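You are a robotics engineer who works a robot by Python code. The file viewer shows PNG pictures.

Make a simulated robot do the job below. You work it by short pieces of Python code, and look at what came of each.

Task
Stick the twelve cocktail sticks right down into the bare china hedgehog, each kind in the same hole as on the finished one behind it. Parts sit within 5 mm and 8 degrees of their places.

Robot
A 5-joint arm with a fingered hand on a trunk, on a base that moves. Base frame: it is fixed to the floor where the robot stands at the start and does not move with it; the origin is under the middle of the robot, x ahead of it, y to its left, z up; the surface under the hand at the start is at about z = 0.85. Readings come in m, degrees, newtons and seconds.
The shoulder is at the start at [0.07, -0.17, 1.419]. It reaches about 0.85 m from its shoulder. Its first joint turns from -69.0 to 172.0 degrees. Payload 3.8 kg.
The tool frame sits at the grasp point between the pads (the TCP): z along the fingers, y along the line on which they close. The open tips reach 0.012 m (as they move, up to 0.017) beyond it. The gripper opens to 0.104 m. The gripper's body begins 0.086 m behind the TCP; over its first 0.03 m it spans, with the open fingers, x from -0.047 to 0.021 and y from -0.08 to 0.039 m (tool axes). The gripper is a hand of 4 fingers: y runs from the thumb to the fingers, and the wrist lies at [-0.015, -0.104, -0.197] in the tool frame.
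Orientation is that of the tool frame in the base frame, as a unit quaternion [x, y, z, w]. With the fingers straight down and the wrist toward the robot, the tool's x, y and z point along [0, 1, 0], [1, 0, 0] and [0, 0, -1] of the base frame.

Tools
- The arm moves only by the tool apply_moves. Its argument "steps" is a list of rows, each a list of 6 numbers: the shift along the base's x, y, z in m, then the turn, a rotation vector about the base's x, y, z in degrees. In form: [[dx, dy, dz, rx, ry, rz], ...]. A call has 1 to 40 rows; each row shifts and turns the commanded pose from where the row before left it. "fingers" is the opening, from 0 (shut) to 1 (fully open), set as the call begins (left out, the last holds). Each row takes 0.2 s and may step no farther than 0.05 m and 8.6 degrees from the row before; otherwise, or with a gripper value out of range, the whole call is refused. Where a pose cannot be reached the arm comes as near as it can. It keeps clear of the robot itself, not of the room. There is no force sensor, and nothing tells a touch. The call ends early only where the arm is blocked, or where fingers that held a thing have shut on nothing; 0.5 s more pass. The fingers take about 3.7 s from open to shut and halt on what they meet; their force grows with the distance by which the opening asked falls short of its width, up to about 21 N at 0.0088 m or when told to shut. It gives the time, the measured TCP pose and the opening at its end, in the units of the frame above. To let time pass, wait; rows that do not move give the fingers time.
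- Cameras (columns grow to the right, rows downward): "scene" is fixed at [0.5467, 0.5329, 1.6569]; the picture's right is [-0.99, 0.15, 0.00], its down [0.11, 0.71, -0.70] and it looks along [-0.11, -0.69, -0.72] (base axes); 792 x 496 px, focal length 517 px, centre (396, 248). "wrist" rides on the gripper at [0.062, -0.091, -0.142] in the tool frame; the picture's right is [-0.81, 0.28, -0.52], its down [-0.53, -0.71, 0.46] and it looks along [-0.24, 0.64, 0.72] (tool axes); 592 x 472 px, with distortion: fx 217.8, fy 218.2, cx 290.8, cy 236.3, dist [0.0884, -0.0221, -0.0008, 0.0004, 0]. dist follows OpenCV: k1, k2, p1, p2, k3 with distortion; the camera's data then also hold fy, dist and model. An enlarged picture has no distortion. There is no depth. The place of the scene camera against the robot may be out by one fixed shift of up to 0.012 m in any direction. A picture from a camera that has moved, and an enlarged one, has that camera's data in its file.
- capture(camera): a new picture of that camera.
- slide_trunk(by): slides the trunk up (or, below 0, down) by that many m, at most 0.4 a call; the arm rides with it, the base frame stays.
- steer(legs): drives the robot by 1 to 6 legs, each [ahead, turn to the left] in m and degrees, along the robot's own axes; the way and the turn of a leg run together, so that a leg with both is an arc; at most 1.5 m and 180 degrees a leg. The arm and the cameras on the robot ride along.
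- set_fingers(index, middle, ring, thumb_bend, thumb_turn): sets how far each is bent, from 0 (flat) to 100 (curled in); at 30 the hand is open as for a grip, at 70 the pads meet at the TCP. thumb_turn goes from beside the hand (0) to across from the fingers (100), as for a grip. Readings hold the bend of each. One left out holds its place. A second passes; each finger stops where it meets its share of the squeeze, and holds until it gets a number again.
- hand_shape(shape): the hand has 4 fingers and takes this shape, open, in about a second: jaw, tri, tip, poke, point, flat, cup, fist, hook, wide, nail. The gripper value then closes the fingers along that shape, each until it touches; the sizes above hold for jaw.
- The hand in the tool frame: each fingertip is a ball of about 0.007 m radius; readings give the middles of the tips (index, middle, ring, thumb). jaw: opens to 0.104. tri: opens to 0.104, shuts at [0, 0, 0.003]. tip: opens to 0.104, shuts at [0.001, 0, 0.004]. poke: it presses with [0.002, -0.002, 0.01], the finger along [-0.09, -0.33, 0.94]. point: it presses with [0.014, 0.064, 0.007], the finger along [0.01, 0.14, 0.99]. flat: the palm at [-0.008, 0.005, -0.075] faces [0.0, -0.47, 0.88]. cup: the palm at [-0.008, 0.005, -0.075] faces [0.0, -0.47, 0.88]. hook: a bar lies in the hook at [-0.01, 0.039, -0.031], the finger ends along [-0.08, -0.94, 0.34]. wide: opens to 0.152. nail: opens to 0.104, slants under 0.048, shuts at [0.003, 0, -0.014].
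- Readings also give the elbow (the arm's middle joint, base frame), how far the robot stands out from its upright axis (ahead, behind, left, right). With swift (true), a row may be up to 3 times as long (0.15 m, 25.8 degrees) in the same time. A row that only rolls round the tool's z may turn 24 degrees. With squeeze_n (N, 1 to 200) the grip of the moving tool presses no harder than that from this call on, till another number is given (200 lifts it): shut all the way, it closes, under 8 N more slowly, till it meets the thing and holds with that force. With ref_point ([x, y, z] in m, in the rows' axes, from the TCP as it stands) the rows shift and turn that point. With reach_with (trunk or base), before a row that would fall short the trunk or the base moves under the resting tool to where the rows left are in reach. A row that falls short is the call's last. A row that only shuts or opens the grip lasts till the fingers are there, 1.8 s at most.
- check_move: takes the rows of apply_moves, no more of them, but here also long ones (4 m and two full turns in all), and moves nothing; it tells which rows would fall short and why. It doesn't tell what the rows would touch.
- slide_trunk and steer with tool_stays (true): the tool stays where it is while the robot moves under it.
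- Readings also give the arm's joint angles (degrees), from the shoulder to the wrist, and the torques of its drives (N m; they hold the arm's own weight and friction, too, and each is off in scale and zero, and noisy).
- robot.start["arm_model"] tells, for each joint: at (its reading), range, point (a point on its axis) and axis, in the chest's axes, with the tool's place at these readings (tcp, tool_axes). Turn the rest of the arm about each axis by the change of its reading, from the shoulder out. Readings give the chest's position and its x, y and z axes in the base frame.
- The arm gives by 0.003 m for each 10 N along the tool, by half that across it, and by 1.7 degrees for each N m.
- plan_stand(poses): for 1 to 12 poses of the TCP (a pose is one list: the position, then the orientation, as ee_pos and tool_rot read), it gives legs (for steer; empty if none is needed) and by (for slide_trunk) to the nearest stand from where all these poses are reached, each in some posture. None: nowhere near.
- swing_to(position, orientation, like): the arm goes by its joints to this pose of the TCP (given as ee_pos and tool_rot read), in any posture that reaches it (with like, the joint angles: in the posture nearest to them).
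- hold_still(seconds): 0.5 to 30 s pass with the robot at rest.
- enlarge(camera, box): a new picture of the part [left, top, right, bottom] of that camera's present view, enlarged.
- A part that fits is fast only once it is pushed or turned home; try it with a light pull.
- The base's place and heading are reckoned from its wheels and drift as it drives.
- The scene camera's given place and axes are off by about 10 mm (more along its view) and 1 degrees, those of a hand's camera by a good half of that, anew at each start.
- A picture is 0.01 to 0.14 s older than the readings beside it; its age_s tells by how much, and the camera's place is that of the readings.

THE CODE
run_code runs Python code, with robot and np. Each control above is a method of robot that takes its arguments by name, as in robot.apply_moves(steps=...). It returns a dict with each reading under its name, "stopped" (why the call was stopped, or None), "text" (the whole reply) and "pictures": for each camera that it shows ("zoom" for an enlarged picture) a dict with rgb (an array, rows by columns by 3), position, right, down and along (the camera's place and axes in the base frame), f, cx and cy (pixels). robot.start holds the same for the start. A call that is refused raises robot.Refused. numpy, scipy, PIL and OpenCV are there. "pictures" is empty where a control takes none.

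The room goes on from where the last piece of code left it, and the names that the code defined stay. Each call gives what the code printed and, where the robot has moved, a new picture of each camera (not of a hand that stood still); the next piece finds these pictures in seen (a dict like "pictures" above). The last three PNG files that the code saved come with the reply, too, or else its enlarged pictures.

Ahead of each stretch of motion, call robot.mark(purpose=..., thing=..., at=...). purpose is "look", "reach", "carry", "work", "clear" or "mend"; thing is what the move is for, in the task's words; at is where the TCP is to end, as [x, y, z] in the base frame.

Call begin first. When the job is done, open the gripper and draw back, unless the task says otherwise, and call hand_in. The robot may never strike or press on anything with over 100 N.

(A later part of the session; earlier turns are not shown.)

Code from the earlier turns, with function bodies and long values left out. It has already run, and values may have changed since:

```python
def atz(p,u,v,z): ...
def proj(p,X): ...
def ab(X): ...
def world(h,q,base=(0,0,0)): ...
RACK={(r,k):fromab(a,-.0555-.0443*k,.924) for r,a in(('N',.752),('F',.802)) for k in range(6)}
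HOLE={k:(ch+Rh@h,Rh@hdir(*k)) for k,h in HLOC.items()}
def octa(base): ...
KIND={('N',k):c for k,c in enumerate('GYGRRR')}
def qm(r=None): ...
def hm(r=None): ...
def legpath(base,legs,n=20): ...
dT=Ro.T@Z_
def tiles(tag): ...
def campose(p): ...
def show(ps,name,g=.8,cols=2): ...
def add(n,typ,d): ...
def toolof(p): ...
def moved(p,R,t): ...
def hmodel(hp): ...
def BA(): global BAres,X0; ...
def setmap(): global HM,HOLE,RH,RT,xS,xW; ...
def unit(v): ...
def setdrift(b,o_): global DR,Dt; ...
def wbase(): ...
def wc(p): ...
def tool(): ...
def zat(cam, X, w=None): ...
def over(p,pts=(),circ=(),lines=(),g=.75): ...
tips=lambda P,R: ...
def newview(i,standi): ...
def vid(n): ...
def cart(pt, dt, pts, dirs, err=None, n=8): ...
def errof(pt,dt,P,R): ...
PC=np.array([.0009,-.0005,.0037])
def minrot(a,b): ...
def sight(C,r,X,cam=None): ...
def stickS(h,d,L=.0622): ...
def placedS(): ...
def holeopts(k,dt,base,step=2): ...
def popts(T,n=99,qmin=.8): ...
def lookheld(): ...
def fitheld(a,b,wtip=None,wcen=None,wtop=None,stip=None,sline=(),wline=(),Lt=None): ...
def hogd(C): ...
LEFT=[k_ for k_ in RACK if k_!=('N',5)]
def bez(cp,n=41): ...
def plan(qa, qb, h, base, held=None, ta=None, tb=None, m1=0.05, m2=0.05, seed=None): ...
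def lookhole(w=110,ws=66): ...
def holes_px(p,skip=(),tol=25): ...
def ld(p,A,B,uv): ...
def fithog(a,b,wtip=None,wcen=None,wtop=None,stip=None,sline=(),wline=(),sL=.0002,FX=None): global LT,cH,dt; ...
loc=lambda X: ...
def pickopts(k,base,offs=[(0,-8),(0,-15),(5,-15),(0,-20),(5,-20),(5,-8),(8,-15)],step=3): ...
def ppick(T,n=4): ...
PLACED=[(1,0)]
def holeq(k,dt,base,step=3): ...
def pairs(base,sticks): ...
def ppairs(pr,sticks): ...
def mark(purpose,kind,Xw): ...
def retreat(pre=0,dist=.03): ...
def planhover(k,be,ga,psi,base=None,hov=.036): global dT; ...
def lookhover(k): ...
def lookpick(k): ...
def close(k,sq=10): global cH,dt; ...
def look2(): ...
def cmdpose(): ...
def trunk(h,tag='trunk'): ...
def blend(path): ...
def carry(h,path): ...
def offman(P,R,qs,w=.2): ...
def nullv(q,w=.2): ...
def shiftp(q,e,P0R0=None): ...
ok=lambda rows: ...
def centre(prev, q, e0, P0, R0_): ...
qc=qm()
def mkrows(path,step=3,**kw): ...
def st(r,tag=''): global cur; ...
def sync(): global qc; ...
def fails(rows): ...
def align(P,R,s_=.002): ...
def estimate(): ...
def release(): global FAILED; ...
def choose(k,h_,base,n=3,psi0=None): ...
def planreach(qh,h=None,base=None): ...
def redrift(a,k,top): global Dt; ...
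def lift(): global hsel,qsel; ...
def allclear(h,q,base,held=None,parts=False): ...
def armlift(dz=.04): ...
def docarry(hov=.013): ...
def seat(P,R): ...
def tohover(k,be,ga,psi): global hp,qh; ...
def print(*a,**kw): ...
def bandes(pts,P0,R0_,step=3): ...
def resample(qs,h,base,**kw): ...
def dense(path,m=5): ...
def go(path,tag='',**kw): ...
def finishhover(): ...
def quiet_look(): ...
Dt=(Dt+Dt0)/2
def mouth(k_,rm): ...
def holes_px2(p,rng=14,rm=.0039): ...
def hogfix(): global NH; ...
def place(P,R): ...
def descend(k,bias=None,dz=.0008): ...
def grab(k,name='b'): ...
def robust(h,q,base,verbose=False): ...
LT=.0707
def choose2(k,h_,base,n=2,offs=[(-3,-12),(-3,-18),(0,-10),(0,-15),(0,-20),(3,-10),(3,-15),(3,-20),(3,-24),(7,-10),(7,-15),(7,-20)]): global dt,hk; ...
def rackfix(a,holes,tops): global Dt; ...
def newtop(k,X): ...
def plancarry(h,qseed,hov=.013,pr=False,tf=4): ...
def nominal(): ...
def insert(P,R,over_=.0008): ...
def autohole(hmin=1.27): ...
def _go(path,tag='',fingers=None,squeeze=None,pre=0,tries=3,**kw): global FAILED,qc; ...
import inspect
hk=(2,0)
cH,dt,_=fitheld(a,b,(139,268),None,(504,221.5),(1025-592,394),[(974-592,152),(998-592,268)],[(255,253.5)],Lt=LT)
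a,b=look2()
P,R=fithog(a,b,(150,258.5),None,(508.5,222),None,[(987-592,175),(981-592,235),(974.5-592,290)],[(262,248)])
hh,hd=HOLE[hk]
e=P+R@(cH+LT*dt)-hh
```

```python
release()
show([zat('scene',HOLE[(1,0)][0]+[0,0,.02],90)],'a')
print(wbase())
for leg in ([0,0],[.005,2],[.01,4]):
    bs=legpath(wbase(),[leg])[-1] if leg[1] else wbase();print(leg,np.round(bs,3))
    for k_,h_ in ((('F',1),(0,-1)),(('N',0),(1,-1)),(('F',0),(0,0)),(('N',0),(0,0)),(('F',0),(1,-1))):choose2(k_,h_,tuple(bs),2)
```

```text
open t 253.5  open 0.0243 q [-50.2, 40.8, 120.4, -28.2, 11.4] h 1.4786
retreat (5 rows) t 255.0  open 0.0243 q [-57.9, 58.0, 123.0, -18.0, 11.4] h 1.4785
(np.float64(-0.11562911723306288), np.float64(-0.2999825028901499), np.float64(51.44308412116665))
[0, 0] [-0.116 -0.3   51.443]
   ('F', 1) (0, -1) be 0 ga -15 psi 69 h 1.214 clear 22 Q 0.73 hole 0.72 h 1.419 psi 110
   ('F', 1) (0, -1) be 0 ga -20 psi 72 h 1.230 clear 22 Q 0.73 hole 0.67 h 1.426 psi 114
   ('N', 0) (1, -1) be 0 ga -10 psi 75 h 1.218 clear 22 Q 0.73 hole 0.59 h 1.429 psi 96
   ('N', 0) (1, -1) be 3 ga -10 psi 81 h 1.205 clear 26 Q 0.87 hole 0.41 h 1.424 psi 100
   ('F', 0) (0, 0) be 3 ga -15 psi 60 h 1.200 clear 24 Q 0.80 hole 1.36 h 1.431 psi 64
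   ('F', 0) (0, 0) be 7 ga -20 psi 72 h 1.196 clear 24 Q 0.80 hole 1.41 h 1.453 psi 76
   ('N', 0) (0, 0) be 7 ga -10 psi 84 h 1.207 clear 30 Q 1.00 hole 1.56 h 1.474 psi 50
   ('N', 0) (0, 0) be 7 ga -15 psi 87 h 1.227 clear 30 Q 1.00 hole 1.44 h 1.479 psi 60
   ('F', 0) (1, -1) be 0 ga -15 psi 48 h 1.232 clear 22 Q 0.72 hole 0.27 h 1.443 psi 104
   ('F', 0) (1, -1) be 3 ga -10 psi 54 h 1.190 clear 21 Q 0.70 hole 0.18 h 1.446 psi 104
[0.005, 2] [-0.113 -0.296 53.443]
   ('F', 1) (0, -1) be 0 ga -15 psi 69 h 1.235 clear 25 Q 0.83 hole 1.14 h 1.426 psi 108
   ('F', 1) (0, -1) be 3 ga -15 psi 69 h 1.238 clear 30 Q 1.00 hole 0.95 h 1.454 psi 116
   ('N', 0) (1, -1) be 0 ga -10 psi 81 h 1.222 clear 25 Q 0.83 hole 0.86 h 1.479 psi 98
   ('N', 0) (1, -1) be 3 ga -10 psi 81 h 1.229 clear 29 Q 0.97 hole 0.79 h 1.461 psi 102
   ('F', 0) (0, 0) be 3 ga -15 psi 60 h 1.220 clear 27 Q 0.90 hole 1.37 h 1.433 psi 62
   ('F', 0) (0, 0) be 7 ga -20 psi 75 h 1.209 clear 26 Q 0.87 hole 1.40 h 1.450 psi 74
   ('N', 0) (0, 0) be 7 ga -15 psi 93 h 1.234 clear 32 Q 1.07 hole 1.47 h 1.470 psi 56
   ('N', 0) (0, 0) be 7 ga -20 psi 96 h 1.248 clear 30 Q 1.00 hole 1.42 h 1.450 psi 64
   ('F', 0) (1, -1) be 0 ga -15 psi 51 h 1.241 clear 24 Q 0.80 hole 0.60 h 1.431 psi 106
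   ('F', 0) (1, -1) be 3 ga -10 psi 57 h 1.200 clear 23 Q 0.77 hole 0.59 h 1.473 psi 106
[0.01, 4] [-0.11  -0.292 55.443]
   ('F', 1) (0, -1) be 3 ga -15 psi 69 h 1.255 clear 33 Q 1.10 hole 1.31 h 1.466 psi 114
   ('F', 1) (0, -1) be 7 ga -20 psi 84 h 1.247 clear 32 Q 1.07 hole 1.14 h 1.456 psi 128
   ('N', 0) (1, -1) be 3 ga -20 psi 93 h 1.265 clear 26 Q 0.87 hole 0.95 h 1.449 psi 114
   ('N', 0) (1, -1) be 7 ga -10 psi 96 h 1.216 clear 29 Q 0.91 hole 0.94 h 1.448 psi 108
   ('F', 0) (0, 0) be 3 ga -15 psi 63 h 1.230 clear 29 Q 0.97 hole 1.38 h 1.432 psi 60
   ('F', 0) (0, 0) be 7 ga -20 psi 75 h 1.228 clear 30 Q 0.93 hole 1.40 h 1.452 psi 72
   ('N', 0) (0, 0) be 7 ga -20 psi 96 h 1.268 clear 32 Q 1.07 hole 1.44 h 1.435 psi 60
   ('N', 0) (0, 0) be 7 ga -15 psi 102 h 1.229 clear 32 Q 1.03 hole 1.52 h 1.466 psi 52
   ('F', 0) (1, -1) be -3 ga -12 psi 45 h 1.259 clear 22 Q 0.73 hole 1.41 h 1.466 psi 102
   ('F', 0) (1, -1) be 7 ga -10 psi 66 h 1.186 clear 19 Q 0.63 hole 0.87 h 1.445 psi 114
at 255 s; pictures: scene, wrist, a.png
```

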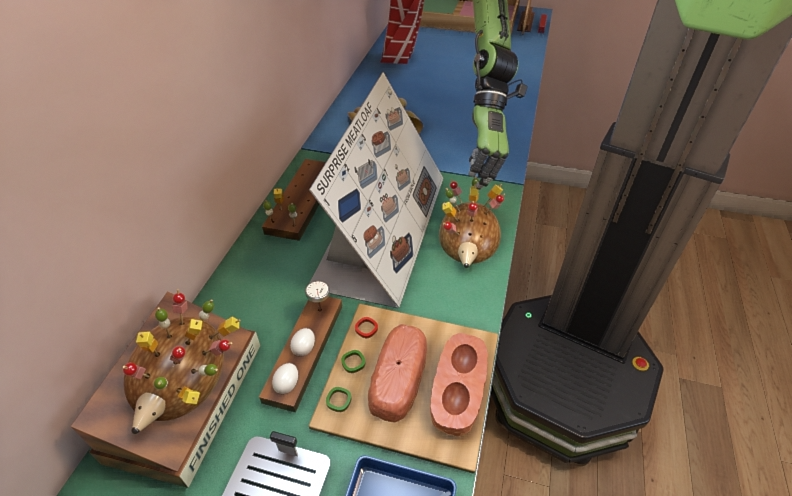

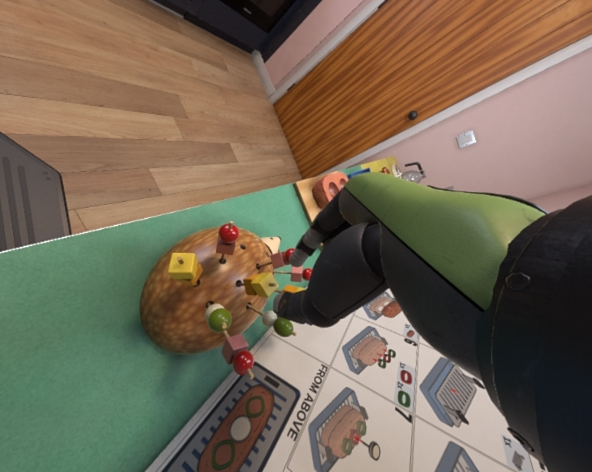

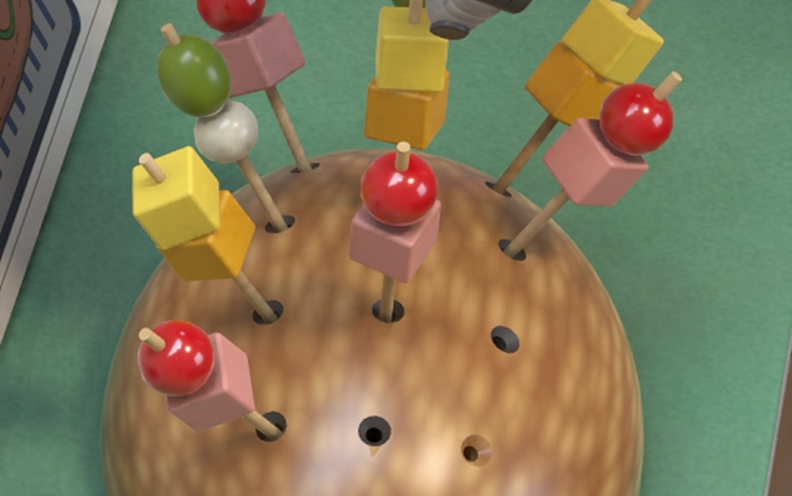

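```python
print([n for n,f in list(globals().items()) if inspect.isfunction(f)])
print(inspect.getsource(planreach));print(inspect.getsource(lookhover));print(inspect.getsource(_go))
print(cur)
bs=tuple(legpath(wbase(),[[.008,3]])[-1]);print(bs,ab(np.array([bs[0],bs[1],0])))
keepP=list(PLACED);keepL=list(LEFT)
for order in ([(('N',0),(1,-1)),(('F',1),(0,-1)),(('F',0),(0,0))],[(('F',1),(0,-1)),(('N',0),(1,-1)),(('F',0),(0,0))]):
    print('order')
    for k_,h_ in order:
        choose2(k_,h_,bs,3);PLACED.append(h_);LEFT.remove(k_)
    PLACED[:]=keepP;LEFT[:]=keepL
```

```text
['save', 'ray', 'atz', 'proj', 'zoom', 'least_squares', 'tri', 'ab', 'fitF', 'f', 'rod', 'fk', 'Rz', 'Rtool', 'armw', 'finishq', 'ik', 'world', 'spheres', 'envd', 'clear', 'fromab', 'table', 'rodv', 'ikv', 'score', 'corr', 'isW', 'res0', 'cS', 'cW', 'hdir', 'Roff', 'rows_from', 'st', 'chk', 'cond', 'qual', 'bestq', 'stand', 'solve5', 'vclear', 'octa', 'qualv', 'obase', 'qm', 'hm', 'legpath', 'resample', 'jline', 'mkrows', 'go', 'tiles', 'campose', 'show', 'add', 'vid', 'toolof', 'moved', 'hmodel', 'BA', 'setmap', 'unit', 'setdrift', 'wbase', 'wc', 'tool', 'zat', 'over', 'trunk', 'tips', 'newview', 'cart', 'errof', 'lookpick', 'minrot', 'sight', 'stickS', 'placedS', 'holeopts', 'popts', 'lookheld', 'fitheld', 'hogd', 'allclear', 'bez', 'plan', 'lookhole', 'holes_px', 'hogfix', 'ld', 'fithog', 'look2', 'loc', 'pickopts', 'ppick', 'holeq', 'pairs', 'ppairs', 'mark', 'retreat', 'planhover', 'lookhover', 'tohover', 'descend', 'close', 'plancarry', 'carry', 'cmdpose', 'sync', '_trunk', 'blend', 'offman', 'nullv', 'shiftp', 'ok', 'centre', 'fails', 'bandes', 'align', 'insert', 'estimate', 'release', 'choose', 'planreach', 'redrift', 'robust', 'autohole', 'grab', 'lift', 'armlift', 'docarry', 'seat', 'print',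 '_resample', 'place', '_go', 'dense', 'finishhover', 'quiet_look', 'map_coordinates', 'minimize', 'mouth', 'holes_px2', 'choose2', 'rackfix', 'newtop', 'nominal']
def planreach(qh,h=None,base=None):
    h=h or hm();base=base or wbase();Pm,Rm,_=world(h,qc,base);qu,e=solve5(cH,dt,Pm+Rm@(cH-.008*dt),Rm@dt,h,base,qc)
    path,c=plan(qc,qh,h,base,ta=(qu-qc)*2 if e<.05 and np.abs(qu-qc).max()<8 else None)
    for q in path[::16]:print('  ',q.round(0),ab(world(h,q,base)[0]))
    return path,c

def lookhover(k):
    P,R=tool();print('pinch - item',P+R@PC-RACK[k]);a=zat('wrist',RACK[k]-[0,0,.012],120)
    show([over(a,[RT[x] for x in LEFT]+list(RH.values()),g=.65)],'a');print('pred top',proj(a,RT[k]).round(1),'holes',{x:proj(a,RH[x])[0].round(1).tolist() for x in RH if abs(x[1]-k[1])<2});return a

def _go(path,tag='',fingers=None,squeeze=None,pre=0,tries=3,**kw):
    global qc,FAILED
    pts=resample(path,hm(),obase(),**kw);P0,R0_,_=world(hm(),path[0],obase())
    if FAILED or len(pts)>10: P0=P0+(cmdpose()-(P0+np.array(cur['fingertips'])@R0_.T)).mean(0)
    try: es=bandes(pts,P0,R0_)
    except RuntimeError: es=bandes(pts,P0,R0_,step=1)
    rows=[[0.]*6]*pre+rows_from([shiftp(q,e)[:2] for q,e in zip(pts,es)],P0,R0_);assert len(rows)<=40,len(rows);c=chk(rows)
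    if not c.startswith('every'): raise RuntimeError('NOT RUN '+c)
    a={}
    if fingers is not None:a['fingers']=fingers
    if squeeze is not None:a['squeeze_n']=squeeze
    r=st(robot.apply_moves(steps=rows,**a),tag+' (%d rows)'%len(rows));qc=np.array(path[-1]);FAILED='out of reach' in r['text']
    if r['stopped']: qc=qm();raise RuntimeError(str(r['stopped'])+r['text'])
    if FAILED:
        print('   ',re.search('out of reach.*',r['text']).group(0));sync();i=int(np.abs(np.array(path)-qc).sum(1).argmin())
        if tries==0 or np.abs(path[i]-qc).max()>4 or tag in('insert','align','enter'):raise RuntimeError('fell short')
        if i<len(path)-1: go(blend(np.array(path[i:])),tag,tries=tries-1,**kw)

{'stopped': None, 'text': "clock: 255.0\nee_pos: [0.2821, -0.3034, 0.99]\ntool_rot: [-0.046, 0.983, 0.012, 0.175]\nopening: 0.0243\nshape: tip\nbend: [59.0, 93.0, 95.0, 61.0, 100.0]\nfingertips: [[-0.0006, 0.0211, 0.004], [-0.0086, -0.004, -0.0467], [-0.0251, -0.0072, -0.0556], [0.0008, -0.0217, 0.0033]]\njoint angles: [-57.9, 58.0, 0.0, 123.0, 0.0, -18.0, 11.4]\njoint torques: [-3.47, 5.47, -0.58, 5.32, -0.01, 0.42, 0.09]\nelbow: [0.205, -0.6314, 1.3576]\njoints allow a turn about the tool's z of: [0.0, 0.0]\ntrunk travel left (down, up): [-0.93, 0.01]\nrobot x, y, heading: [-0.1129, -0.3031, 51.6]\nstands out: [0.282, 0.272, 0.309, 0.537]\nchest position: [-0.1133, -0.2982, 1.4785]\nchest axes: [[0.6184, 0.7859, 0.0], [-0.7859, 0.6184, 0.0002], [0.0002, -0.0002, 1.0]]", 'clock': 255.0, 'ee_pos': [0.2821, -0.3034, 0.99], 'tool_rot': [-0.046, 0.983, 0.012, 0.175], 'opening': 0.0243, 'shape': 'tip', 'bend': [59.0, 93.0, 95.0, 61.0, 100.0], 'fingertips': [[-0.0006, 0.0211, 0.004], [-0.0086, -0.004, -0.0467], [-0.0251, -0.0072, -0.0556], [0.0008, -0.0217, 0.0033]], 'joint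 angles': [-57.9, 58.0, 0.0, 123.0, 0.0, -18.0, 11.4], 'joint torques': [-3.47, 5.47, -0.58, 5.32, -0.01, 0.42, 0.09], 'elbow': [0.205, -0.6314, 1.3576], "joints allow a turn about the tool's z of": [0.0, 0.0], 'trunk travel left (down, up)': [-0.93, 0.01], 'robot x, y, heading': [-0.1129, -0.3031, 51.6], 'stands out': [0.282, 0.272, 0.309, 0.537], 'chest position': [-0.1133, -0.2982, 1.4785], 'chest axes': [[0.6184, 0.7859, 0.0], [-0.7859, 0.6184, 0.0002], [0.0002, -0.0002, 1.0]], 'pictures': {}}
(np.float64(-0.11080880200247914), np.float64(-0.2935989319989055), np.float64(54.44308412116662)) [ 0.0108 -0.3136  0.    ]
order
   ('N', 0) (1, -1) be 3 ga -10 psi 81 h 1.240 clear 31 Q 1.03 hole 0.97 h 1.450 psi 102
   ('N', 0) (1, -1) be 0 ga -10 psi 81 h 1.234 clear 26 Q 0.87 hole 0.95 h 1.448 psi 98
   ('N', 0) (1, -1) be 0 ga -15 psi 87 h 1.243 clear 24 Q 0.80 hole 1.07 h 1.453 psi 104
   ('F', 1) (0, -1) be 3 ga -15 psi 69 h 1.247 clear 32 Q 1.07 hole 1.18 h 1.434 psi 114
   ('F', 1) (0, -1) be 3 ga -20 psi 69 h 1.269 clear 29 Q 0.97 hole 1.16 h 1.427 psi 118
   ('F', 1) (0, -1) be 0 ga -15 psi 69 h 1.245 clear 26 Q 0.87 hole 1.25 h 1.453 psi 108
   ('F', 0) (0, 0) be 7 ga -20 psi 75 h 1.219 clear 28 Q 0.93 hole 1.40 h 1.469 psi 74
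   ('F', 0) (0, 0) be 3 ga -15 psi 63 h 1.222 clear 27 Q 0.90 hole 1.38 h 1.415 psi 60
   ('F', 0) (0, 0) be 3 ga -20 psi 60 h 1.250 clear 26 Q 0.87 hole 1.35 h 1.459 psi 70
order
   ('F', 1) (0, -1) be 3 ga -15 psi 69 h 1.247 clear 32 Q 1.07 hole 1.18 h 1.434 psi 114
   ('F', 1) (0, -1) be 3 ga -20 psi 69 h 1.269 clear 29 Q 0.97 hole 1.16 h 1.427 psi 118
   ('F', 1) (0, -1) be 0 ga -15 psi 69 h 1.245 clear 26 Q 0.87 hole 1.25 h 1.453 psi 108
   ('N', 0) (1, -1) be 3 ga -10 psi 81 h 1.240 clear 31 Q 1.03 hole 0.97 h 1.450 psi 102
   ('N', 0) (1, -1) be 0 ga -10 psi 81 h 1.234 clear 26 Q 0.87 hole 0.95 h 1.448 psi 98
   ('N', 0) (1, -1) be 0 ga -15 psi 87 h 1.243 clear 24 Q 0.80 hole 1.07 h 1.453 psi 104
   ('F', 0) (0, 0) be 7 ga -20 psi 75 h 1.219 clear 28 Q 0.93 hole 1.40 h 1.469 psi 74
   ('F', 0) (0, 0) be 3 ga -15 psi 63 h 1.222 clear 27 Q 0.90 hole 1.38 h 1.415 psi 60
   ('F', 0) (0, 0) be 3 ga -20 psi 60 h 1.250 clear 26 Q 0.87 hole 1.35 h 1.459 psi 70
at 255 s; pictures: none, as the robot has not moved
```

```python
k=('N',0);sync();hp,qh=planhover(k,3,-10,81,bs);path,c=planreach(qh);print(c)
print([np.round(allclear(h_,qh,bs,None,1),3) for h_ in np.linspace(hm(),hp,6)])
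for b_ in (wbase(),bs):print(np.round(octa(b_),3))
```

```text
grasp 1.24 [-53.5 104.8  52.9  44.6  77. ] hover [-53.  106.8  46.4  57.4  70.4] 0.0 clear [ 0.031 14.   ] (50, 18)
plan: length 0.48, clear env/hog/self [ 42.  14. 129.] at [57  0  0] zmax 1.202
   [-58.  58. 123. -18.  11.] [ 0.376  -0.1763  0.9898]
   [-58.  81. 109.  11.  25.] [ 0.4213 -0.1386  1.0149]
   [-54.  94.  94.  38.  41.] [ 0.4705 -0.098   1.0717]
   [-49. 100.  79.  58.  55.] [ 0.5385 -0.0771  1.139 ]
   [-47. 103.  63.  66.  66.] [ 0.6289 -0.0796  1.185 ]
   [-53. 107.  46.  57.  70.] [ 0.7577 -0.1043  1.2022]
[0.0416 0.0139 0.1293]
[array([0.05 , 0.251, 0.167]), array([0.05 , 0.203, 0.167]), array([0.05 , 0.156, 0.167]), array([0.05 , 0.109, 0.167]), array([0.05 , 0.062, 0.167]), array([0.05 , 0.018, 0.167])]
0.281
0.282
at 255 s; pictures: none, as the robot has not moved
```

```python
mark('reach',KIND[k],RACK[k])
go(path,'to hover',vmax=.034,wmax=6,v0=.35,v1=.4)
r=st(robot.steer(legs=[[.008,3]]),'steer');assert not r['stopped'];sync();print(wbase())
P,R=tool();print('pinch - item',P+R@PC-RACK[k], np.round(allclear(hp,qc,wbase(),None,1),3))
assert allclear(hp,qc,wbase(),None,1)[0]>.03
trunk(hp);a=lookhover(k)
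```

```text
band [-0.2 -0.1  0.1 -0.2 -0.3 -0.7 -1.  -0.4]
to hover (21 rows) t 259.6  open 0.0243 q [-52.9, 106.7, 45.8, 58.3, 70.6] h 1.4764
steer t 261.0  open 0.0243 q [-52.8, 106.7, 45.9, 58.2, 70.5] h 1.4773
(np.float64(-0.10857978019656879), np.float64(-0.2921264958034733), np.float64(54.53509946456218))
pinch - item [-0.0005  0.0011  0.2744] [0.047 0.021 0.167]
trunk t 264.2  open 0.0243 q [-52.8, 106.8, 45.7, 58.4, 70.6] h 1.2395
pinch - item [0.0009 0.0009 0.0396]
pred top [[362.3 217.9]] holes {('N', 0): [222.3, 266.8], ('N', 1): [60.8, 405.7], ('F', 0): [344.3, 445.4], ('F', 1): [203.2, 606.9]}
at 264 s; pictures: scene, wrist, a.png
```

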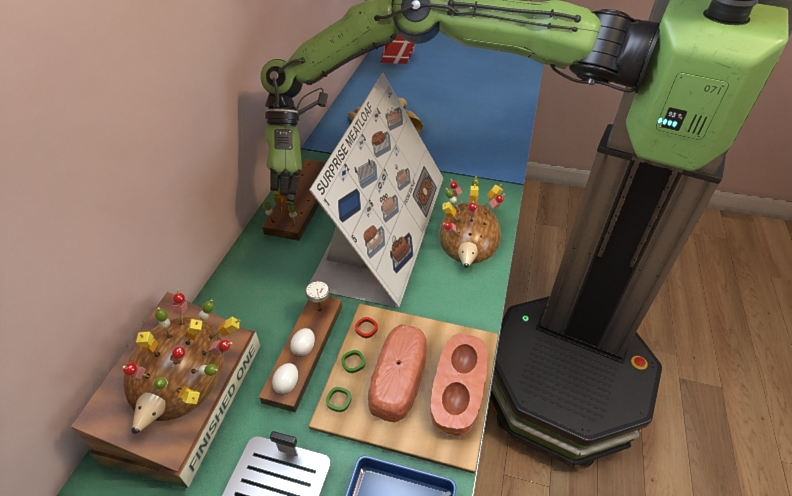

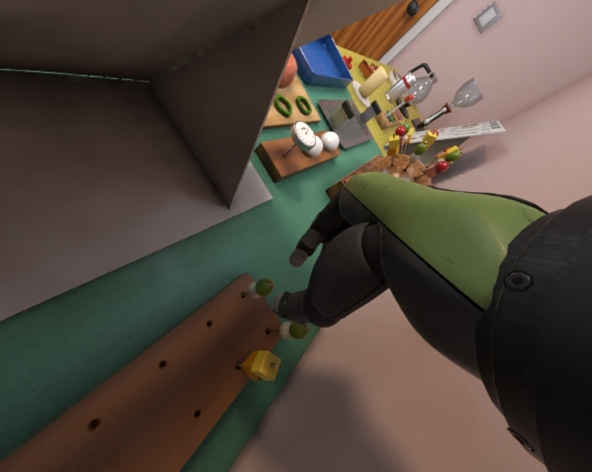

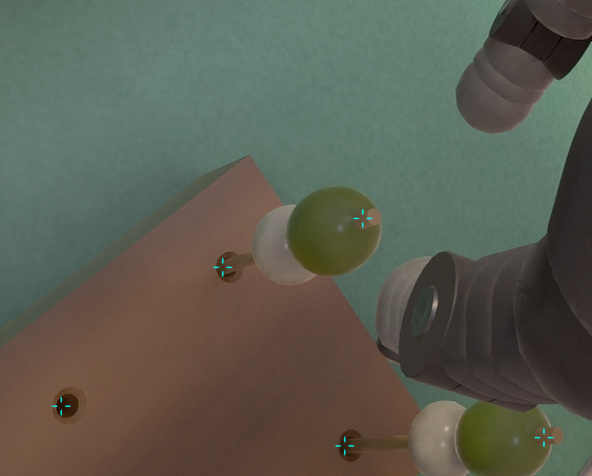

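```python
redrift(a,k,(373.5,217));descend(k)
P,R=tool();e=R.T@(P+R@PC-RACK[k]);a=zat('wrist',RACK[k]-[0,0,.008],110);b=zat('scene',RACK[k]-[0,0,.008],60)
show([over(a,[RT[k],RH[k],P+R@PC],[(P+R@PC,.009)],g=.65),over(b,[],g=.65)],'b',.9);print('pinch - item',e)
```

```text
shift [-0.002  -0.0015  0.    ]
clear [ 0.03 14.  ]
down (5 rows) t 265.7  open 0.0243 q [-53.5, 104.9, 53.4, 43.7, 77.4] h 1.2395
pinch - item [0.0021 0.0015 0.0017]
at 266 s; pictures: scene, wrist, b.png
```

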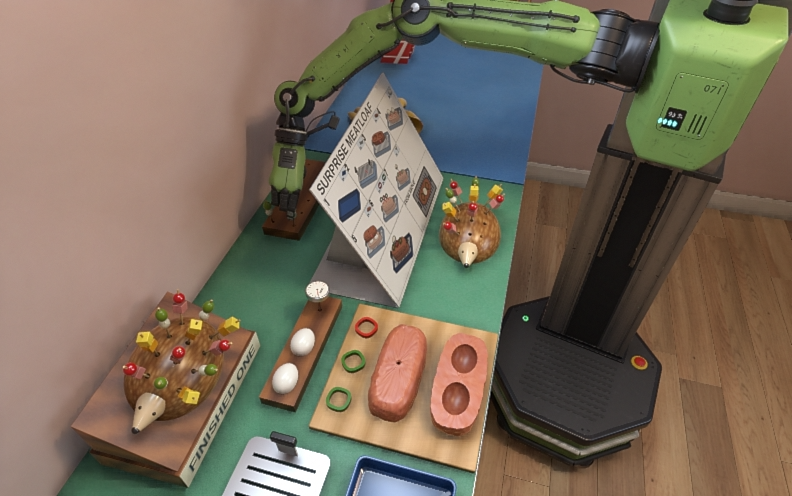

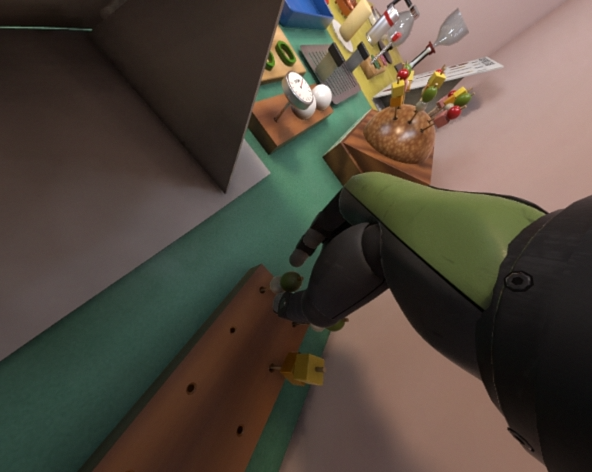

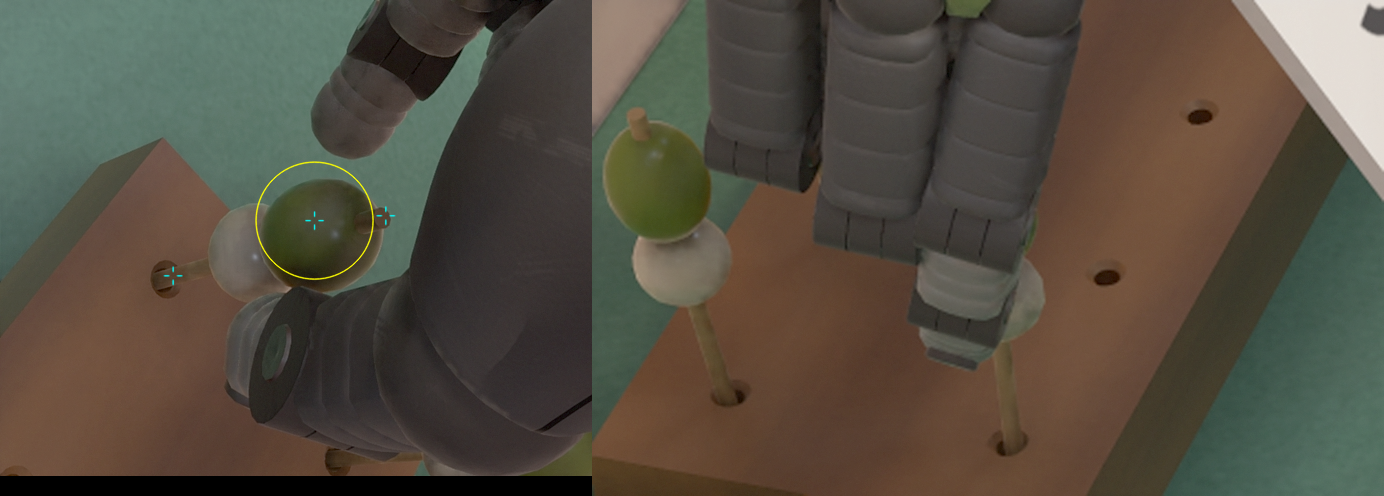

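```python
print(PC,RACK[k],RT[k],RH[k],Dt)
a3=zat('wrist',RH[('N',1)]*.5+RH[('F',1)]*.5,220);show([over(a3,list(RH.values())+[RT[x] for x in LEFT],g=.6)],'a');print({x:proj(a3,RH[x])[0].round(1).tolist() for x in RH})
```

```text
[ 0.0009 -0.0005  0.0037] [ 0.6673 -0.3417  0.924 ] [ 0.6664 -0.3423  0.9381] [ 0.6703 -0.3398  0.8747] [-0.0025 -0.004  -0.0003]
{('N', 0): [314.9, 89.3], ('N', 1): [238.6, 195.5], ('N', 2): [133.7, 341.6], ('N', 3): [-19.8, 555.3], ('N', 4): [-265.7, 897.6], ('N', 5): [-723.3, 1534.5], ('F', 0): [402.1, 180.7], ('F', 1): [343.2, 294.5], ('F', 2): [263.6, 448.1], ('F', 3): [150.2, 667.1], ('F', 4): [-24.4, 1004.3], ('F', 5): [-328.2, 1591.0]}
at 266 s; pictures: a.png
```

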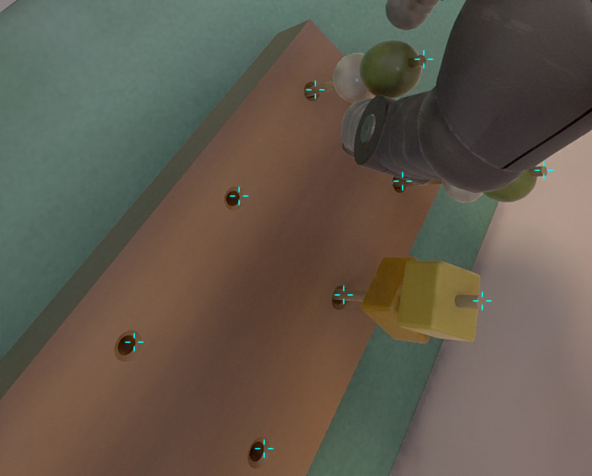

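```python
D0=Dt.copy()
a3m=rackfix(a3,{('N',0):(311,90.5),('N',1):(233.5,197.5),('N',2):(128,345),('F',1):(339.5,297),('F',2):(258,452.5)},{('F',1):(478,301.5)})
am=moved(a,np.eye(3),Dt-D0);print(proj(am,[RT[k],RH[k],RACK[k]]))
X=atz(am,381,218,RT[k][2]);print((X-RT[k])*1000)
P,R=tool();print('pinch - item',R.T@(P+R@PC-RACK[k]),P+R@PC-RACK[k])
```

```text
rackfix [ 0.0014  0.0009 -0.    ] [ 0.2 -0.2  0.4 -0.3 -0.7 -0.3 -0.1 -0.4  0.6 -0.8 -0.2  1.7  0.3  0.2 -0. ]
[[377.5182 217.1063]
 [165.4429 277.0804]
 [320.6016 233.2021]]
[0.6501 0.1309 0.    ]
pinch - item [0.0009 0.0026 0.0019] [-0.0001  0.0025 -0.0022]
at 266 s; pictures: none, as the robot has not moved
```

```python
newtop(k,X)
P,R=tool();Pm,Rm,_=world(hm(),qc,wbase());y=unit(R[:,1]*[1,1,0]);d=RACK[k]+.002*y+[0,0,-.0002]-(P+R@PC);print(d)
go(cart(PC,dT,[Pm+Rm@PC+d],[Rm@dT]),'centre',vmax=.005,wmax=2.5,v0=1,v1=1)
P,R=tool();e=R.T@(P+R@PC-RACK[k]);a=zat('wrist',RACK[k]-[0,0,.008],110)
show([over(a,[RT[k],RH[k],P+R@PC],[(P+R@PC,.009)],g=.65)],'b');print('pinch - item',e,proj(a,[RT[k],RH[k]]))
```

```text
top moved [0.0005 0.0004 0.    ] lean [-0.0021 -0.0034  0.0633]
[ 0.0009 -0.0004  0.002 ]
centre (2 rows) t 266.3  open 0.0243 q [-53.5, 104.9, 52.7, 44.4, 77.4] h 1.2395
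pinch - item [-0.0009  0.0003 -0.001 ] [[382.7568 214.5644]
 [173.7217 275.7268]]
at 266 s; pictures: scene, wrist, b.png
```

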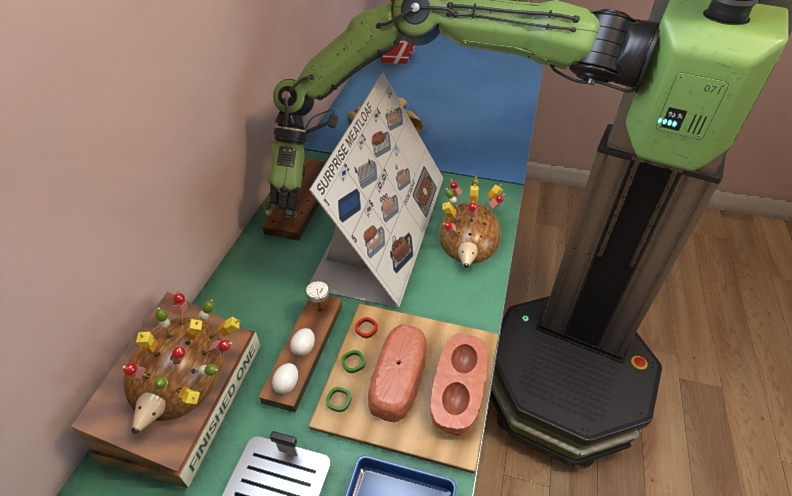

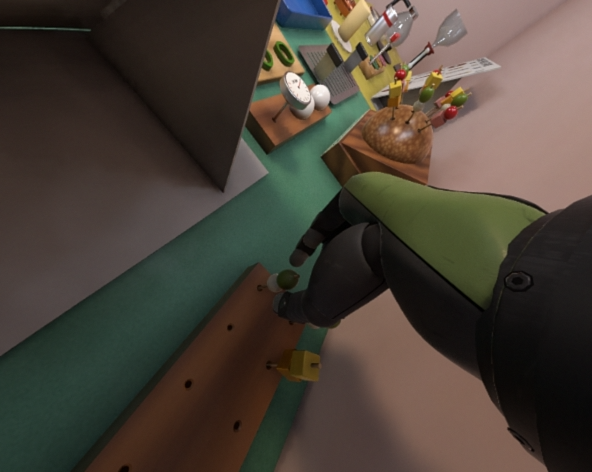

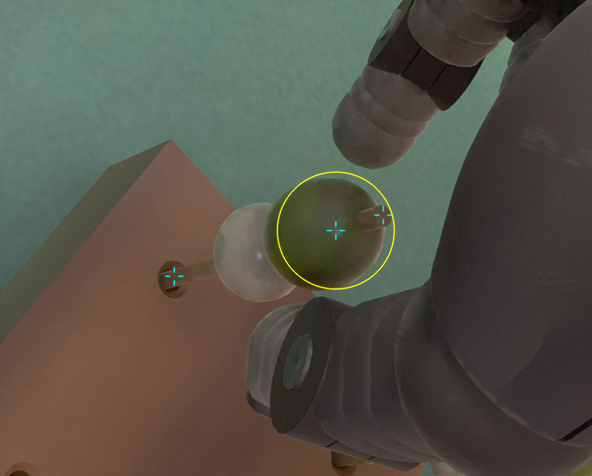

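```python
close(k,4.5);print(cur['fingertips']);hk=(1,-1);lift();a,b=look2()
```

```text
close t 267.6  open 0.0057 q [-53.5, 104.9, 52.7, 44.5, 77.4] h 1.2395
dt [0.1336 0.0818 0.9877]
[[-0.0003, 0.0122, 0.0052], [-0.0094, -0.0037, -0.0504], [-0.0254, -0.0066, -0.0601], [0.0001, -0.015, 0.0035]]
score 0.61 robust 1.04   psi  105 h 1.457 [-38.  13. 133. -68. -49.] clear 91 cw 0.23 ca -0.07 sight 31 nb 9 Q 1.1
score 0.09 robust 0.52   psi  104 h 1.434 [-38.  14. 137. -72. -47.] clear 91 cw 0.24 ca -0.07 sight 31 nb 9 Q 0.7
lift t 270.7  open 0.0058 q [-53.5, 104.9, 53.0, 44.1, 77.3] h 1.4571
pred wrist tip,top [[174.3, 277.1], [473.7, 185.5]] scene tip, mid [[1008.7, 400.5], [979.3, 188.0]] torq [10.87, 10.69, -5.11, 0.1, 0.14]
at 271 s; pictures: scene, wrist, a.png
```

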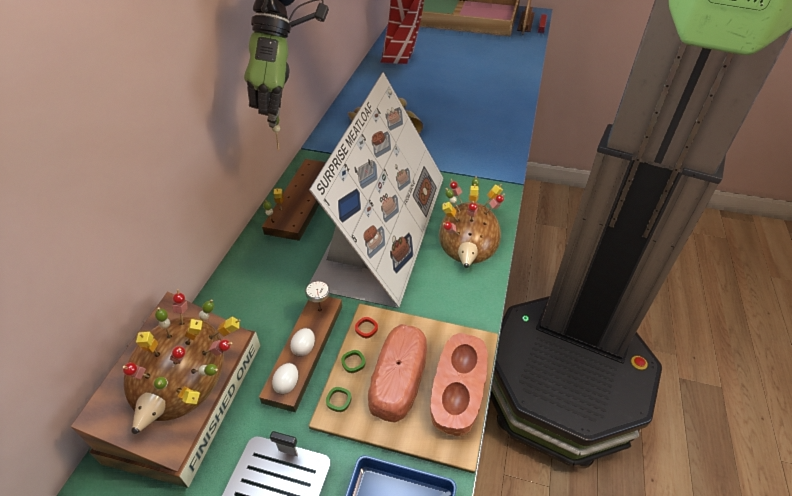

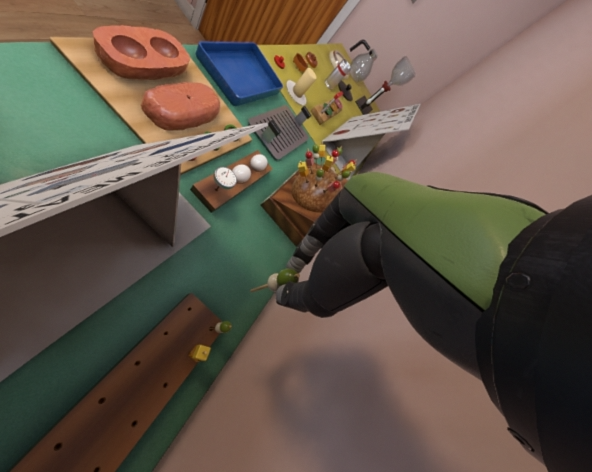

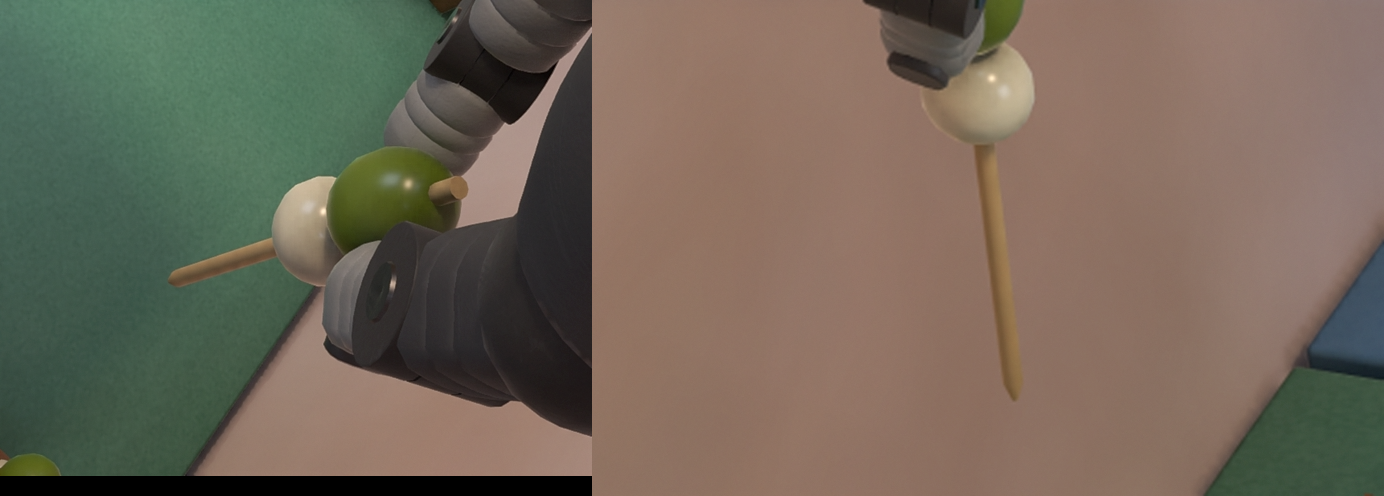

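```python
cH,dt,_=fitheld(a,b,(169,281),None,(458,187.5),(1015.5-592,401),[(985-592,150),(999-592,262)],[(265,251.5)],Lt=LT)
print(robust(hm(),qsel,wbase(),True),cur['fingertips'])
sc,rb,r=autohole(1.3)
path,c=plancarry(hm(),qsel,.013,pr=True)
for q in path[::10]:print(q.round(0),ab(world(hm(),q,wbase())[0]))
```

```text
held c [ 0.0021 -0.0011  0.0039] d [0.1192 0.0828 0.9894] L 0.0708 scene off [ 5.1 -5.2] sd [0.0029 0.0031 0.0001] res [ 1.2 -0.6  0.2  0.6 -0.6 -0.1  0.1  0.6  0.3  0.3  0.   0.1 -0.2  0.3  0.9]
[1.4117 3.5284 1.6528 1.0857] [[-0.0003, 0.0122, 0.0052], [-0.0081, -0.0013, -0.0565], [-0.0248, -0.0054, -0.0641], [0.0001, -0.015, 0.0035]]
score 0.58 robust 1.00   psi  104 h 1.465 [-38.  13. 131. -67. -48.] clear 91 cw 0.23 ca -0.07 sight 30 nb 9 Q 1.3
score 0.39 robust 0.81   psi  103 h 1.442 [-38.  14. 136. -71. -46.] clear 91 cw 0.24 ca -0.07 sight 30 nb 9 Q 0.8
home [-38.  14. 130. -65. -46.] [0.079 0.01  0.029] hover [-37.  11. 137. -73. -51.] [0.111 0.033 0.019] 31
plan: length 0.72, clear env/hog/self [41. 14. 18.] at [27 80 78] zmax 1.192
[-54. 105.  53.  44.  77.] [ 0.7472 -0.0578  1.1455]
[-46. 113.  71.  31.  59.] [0.6829 0.0562 1.1834]
[-34. 101.  83.  24.  28.] [0.6398 0.0788 1.1913]
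[-24.  79.  95.  15.  -6.] [0.5828 0.0958 1.1743]
[-19.  55. 105.   1. -34.] [0.5081 0.1111 1.1456]
[-19.  34. 117. -20. -52.] [0.4334 0.0955 1.1007]
[-25.  19. 127. -45. -58.] [0.3671 0.0284 1.0424]
[-33.  12. 135. -66. -56.] [ 0.3165 -0.0717  0.9996]
[-37.  11. 137. -73. -51.] [ 0.3004 -0.129   0.9813]
at 271 s; pictures: none, as the robot has not moved
```

```python
docarry(hov=.013);a,b=look2()
```

```text
home [-38.  14. 130. -65. -46.] [0.079 0.01  0.029] hover [-37.  11. 137. -73. -51.] [0.111 0.033 0.019] 31
plan: length 0.72, clear env/hog/self [41. 14. 18.] at [27 80 78] zmax 1.192
   band [-1.  -1.1 -1.4 -1.3  1.   1.3  1.6  0.8 -0.1 -0.4  0.8 -0.2]
carry (32 rows) t 277.4  open 0.0071 q [-37.4, 11.2, 137.1, -73.4, -51.1] h 1.4582
pred wrist tip,top [[177.8, 278.4], [467.0, 184.6]] scene tip, mid [[893.8, 334.4], [1025.2, 213.8]] torq [-2.91, 2.55, 8.32, 0.29, 0.12]
at 277 s; pictures: scene, wrist, a.png
```

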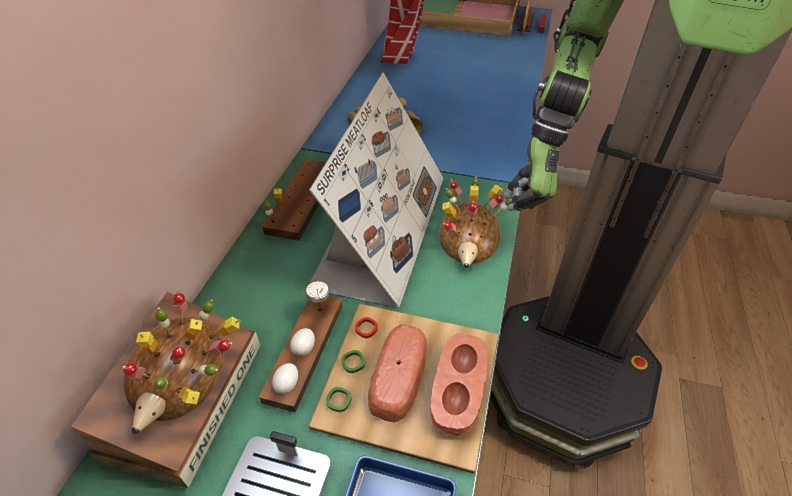

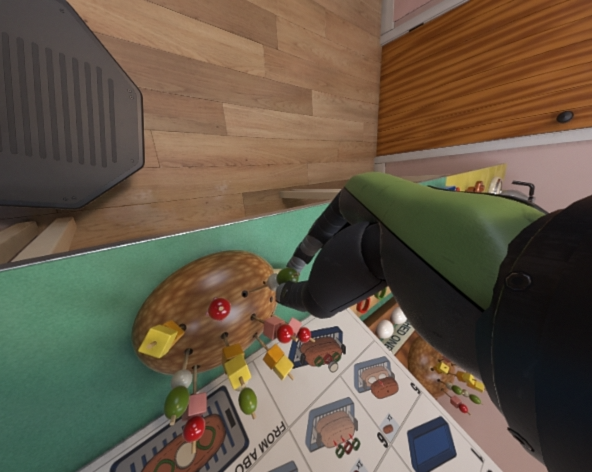

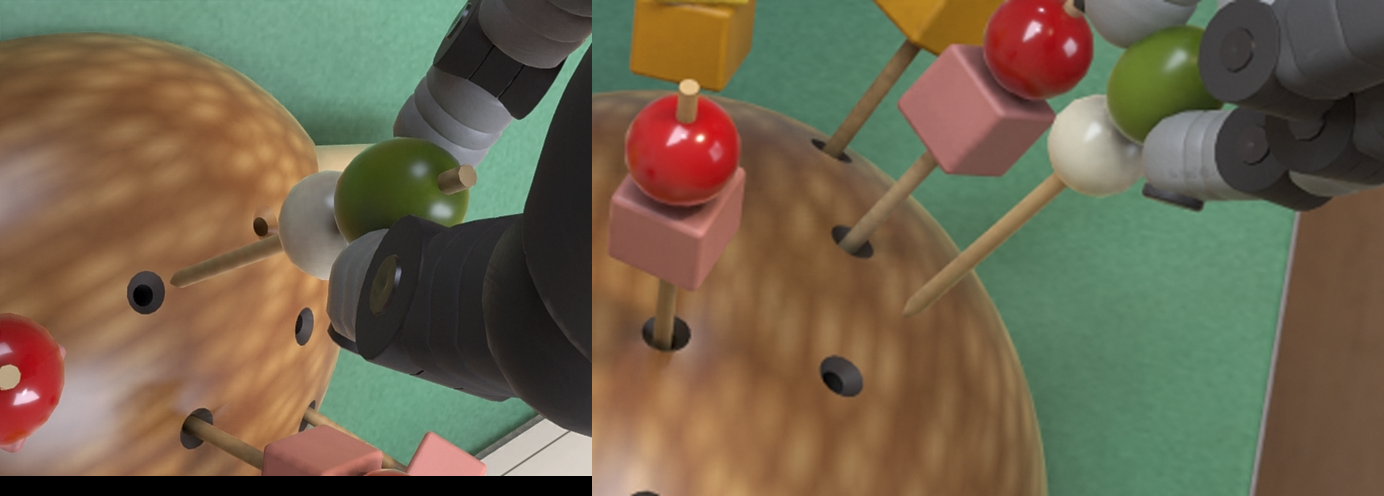

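```python
P,R=fithog(a,b,(171,282.5),None,(467.5,177),(904.5-592,314),[(1055-592,185),(985-592,245)],[(270,246.5)])
print(robust(hm(),qsel,wbase(),True))
align(P,R,.004);P,R,e=estimate();a,b=look2()
```

```text
hogfix 1 3 holes [0.3 0.1 0.9] res 1.3
held c [ 0.0032 -0.0013  0.0021] d [0.1241 0.0593 0.9905] turned 1.4 L 0.0707 res [ 0.9 -0.1 -1.4 -0.8  0.  -0.2  0.  -0.4 -1.4  0.4 -1.1 -0.9  0.9  2.   1.   0.7]
tip over hole 15.9 mm, lateral [-1.6 -1.9 -0.2] angle 1.2
[1.4921 3.5125 1.6828 1.2465]
align (3 rows) t 278.5  open 0.0072 q [-38.5, 13.3, 134.7, -68.0, -46.5] h 1.4582
hogfix 1 3 holes [0.2 0.3 0.2] res 0.6
est: tip over hole 3.7 mm, lateral [ 0.1  0.3 -0.1] angle 0.1
pred wrist tip,top [[174.8, 282.9], [472.3, 177.1]] scene tip, mid [[896.2, 332.6], [1024.8, 214.7]] torq [-3.82, 3.42, 8.35, 0.44, 0.11]
at 278 s; pictures: scene, wrist, a.png
```

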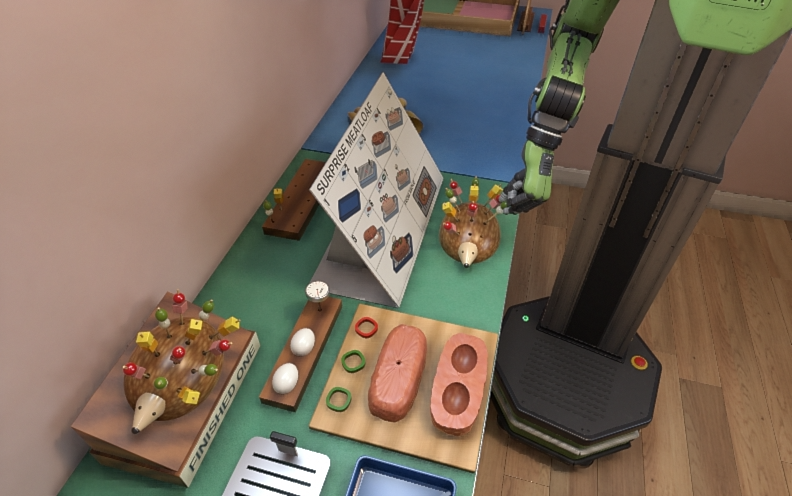

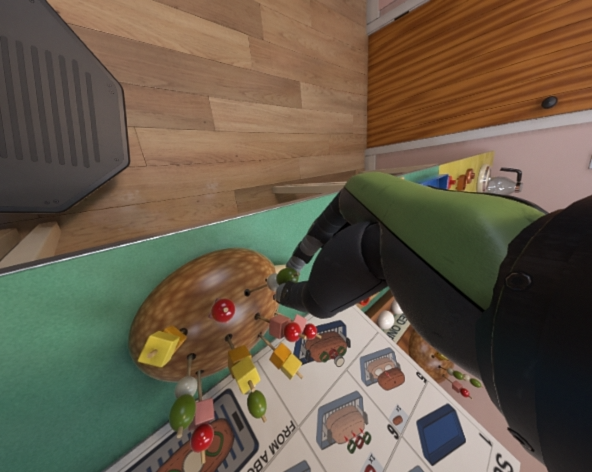

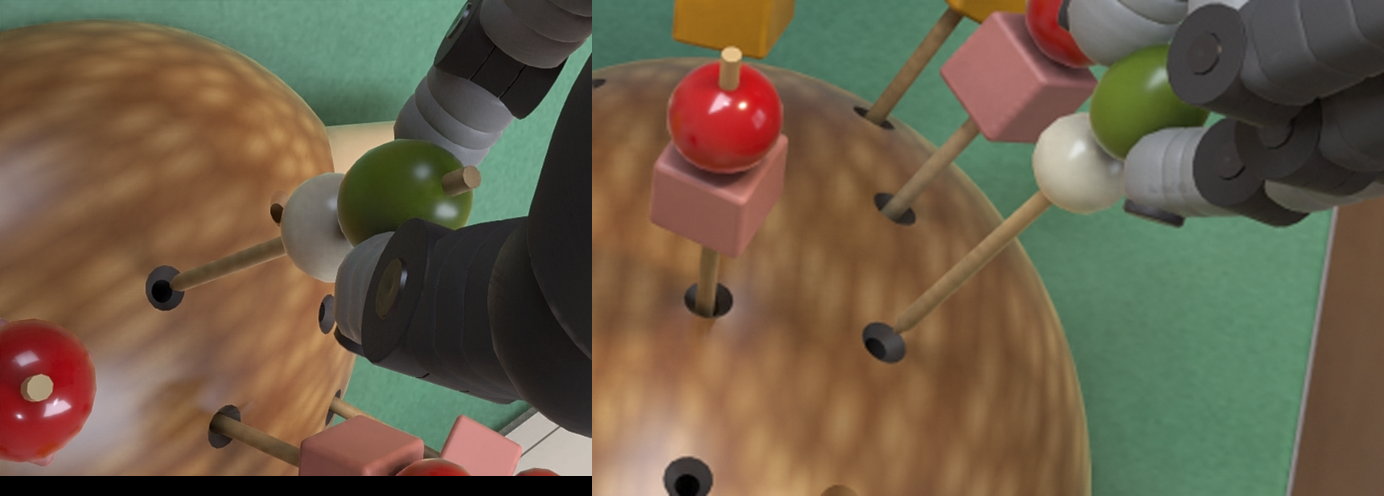

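```python
seat(P,R)
```

```text
clear [0.079 0.013 0.024]
insert (7 rows) t 280.3  open 0.0072 q [-38.9, 15.4, 129.7, -62.0, -43.0] h 1.4578
hogfix 0 3 holes [ 0.6  0.6 -0.3] res 0.3
est: tip over hole -22.4 mm, lateral [-0.4 -0.3 -0.1] angle 0.1
slid px [2 0] 0.87
at 280 s; pictures: scene, wrist, b.png
```

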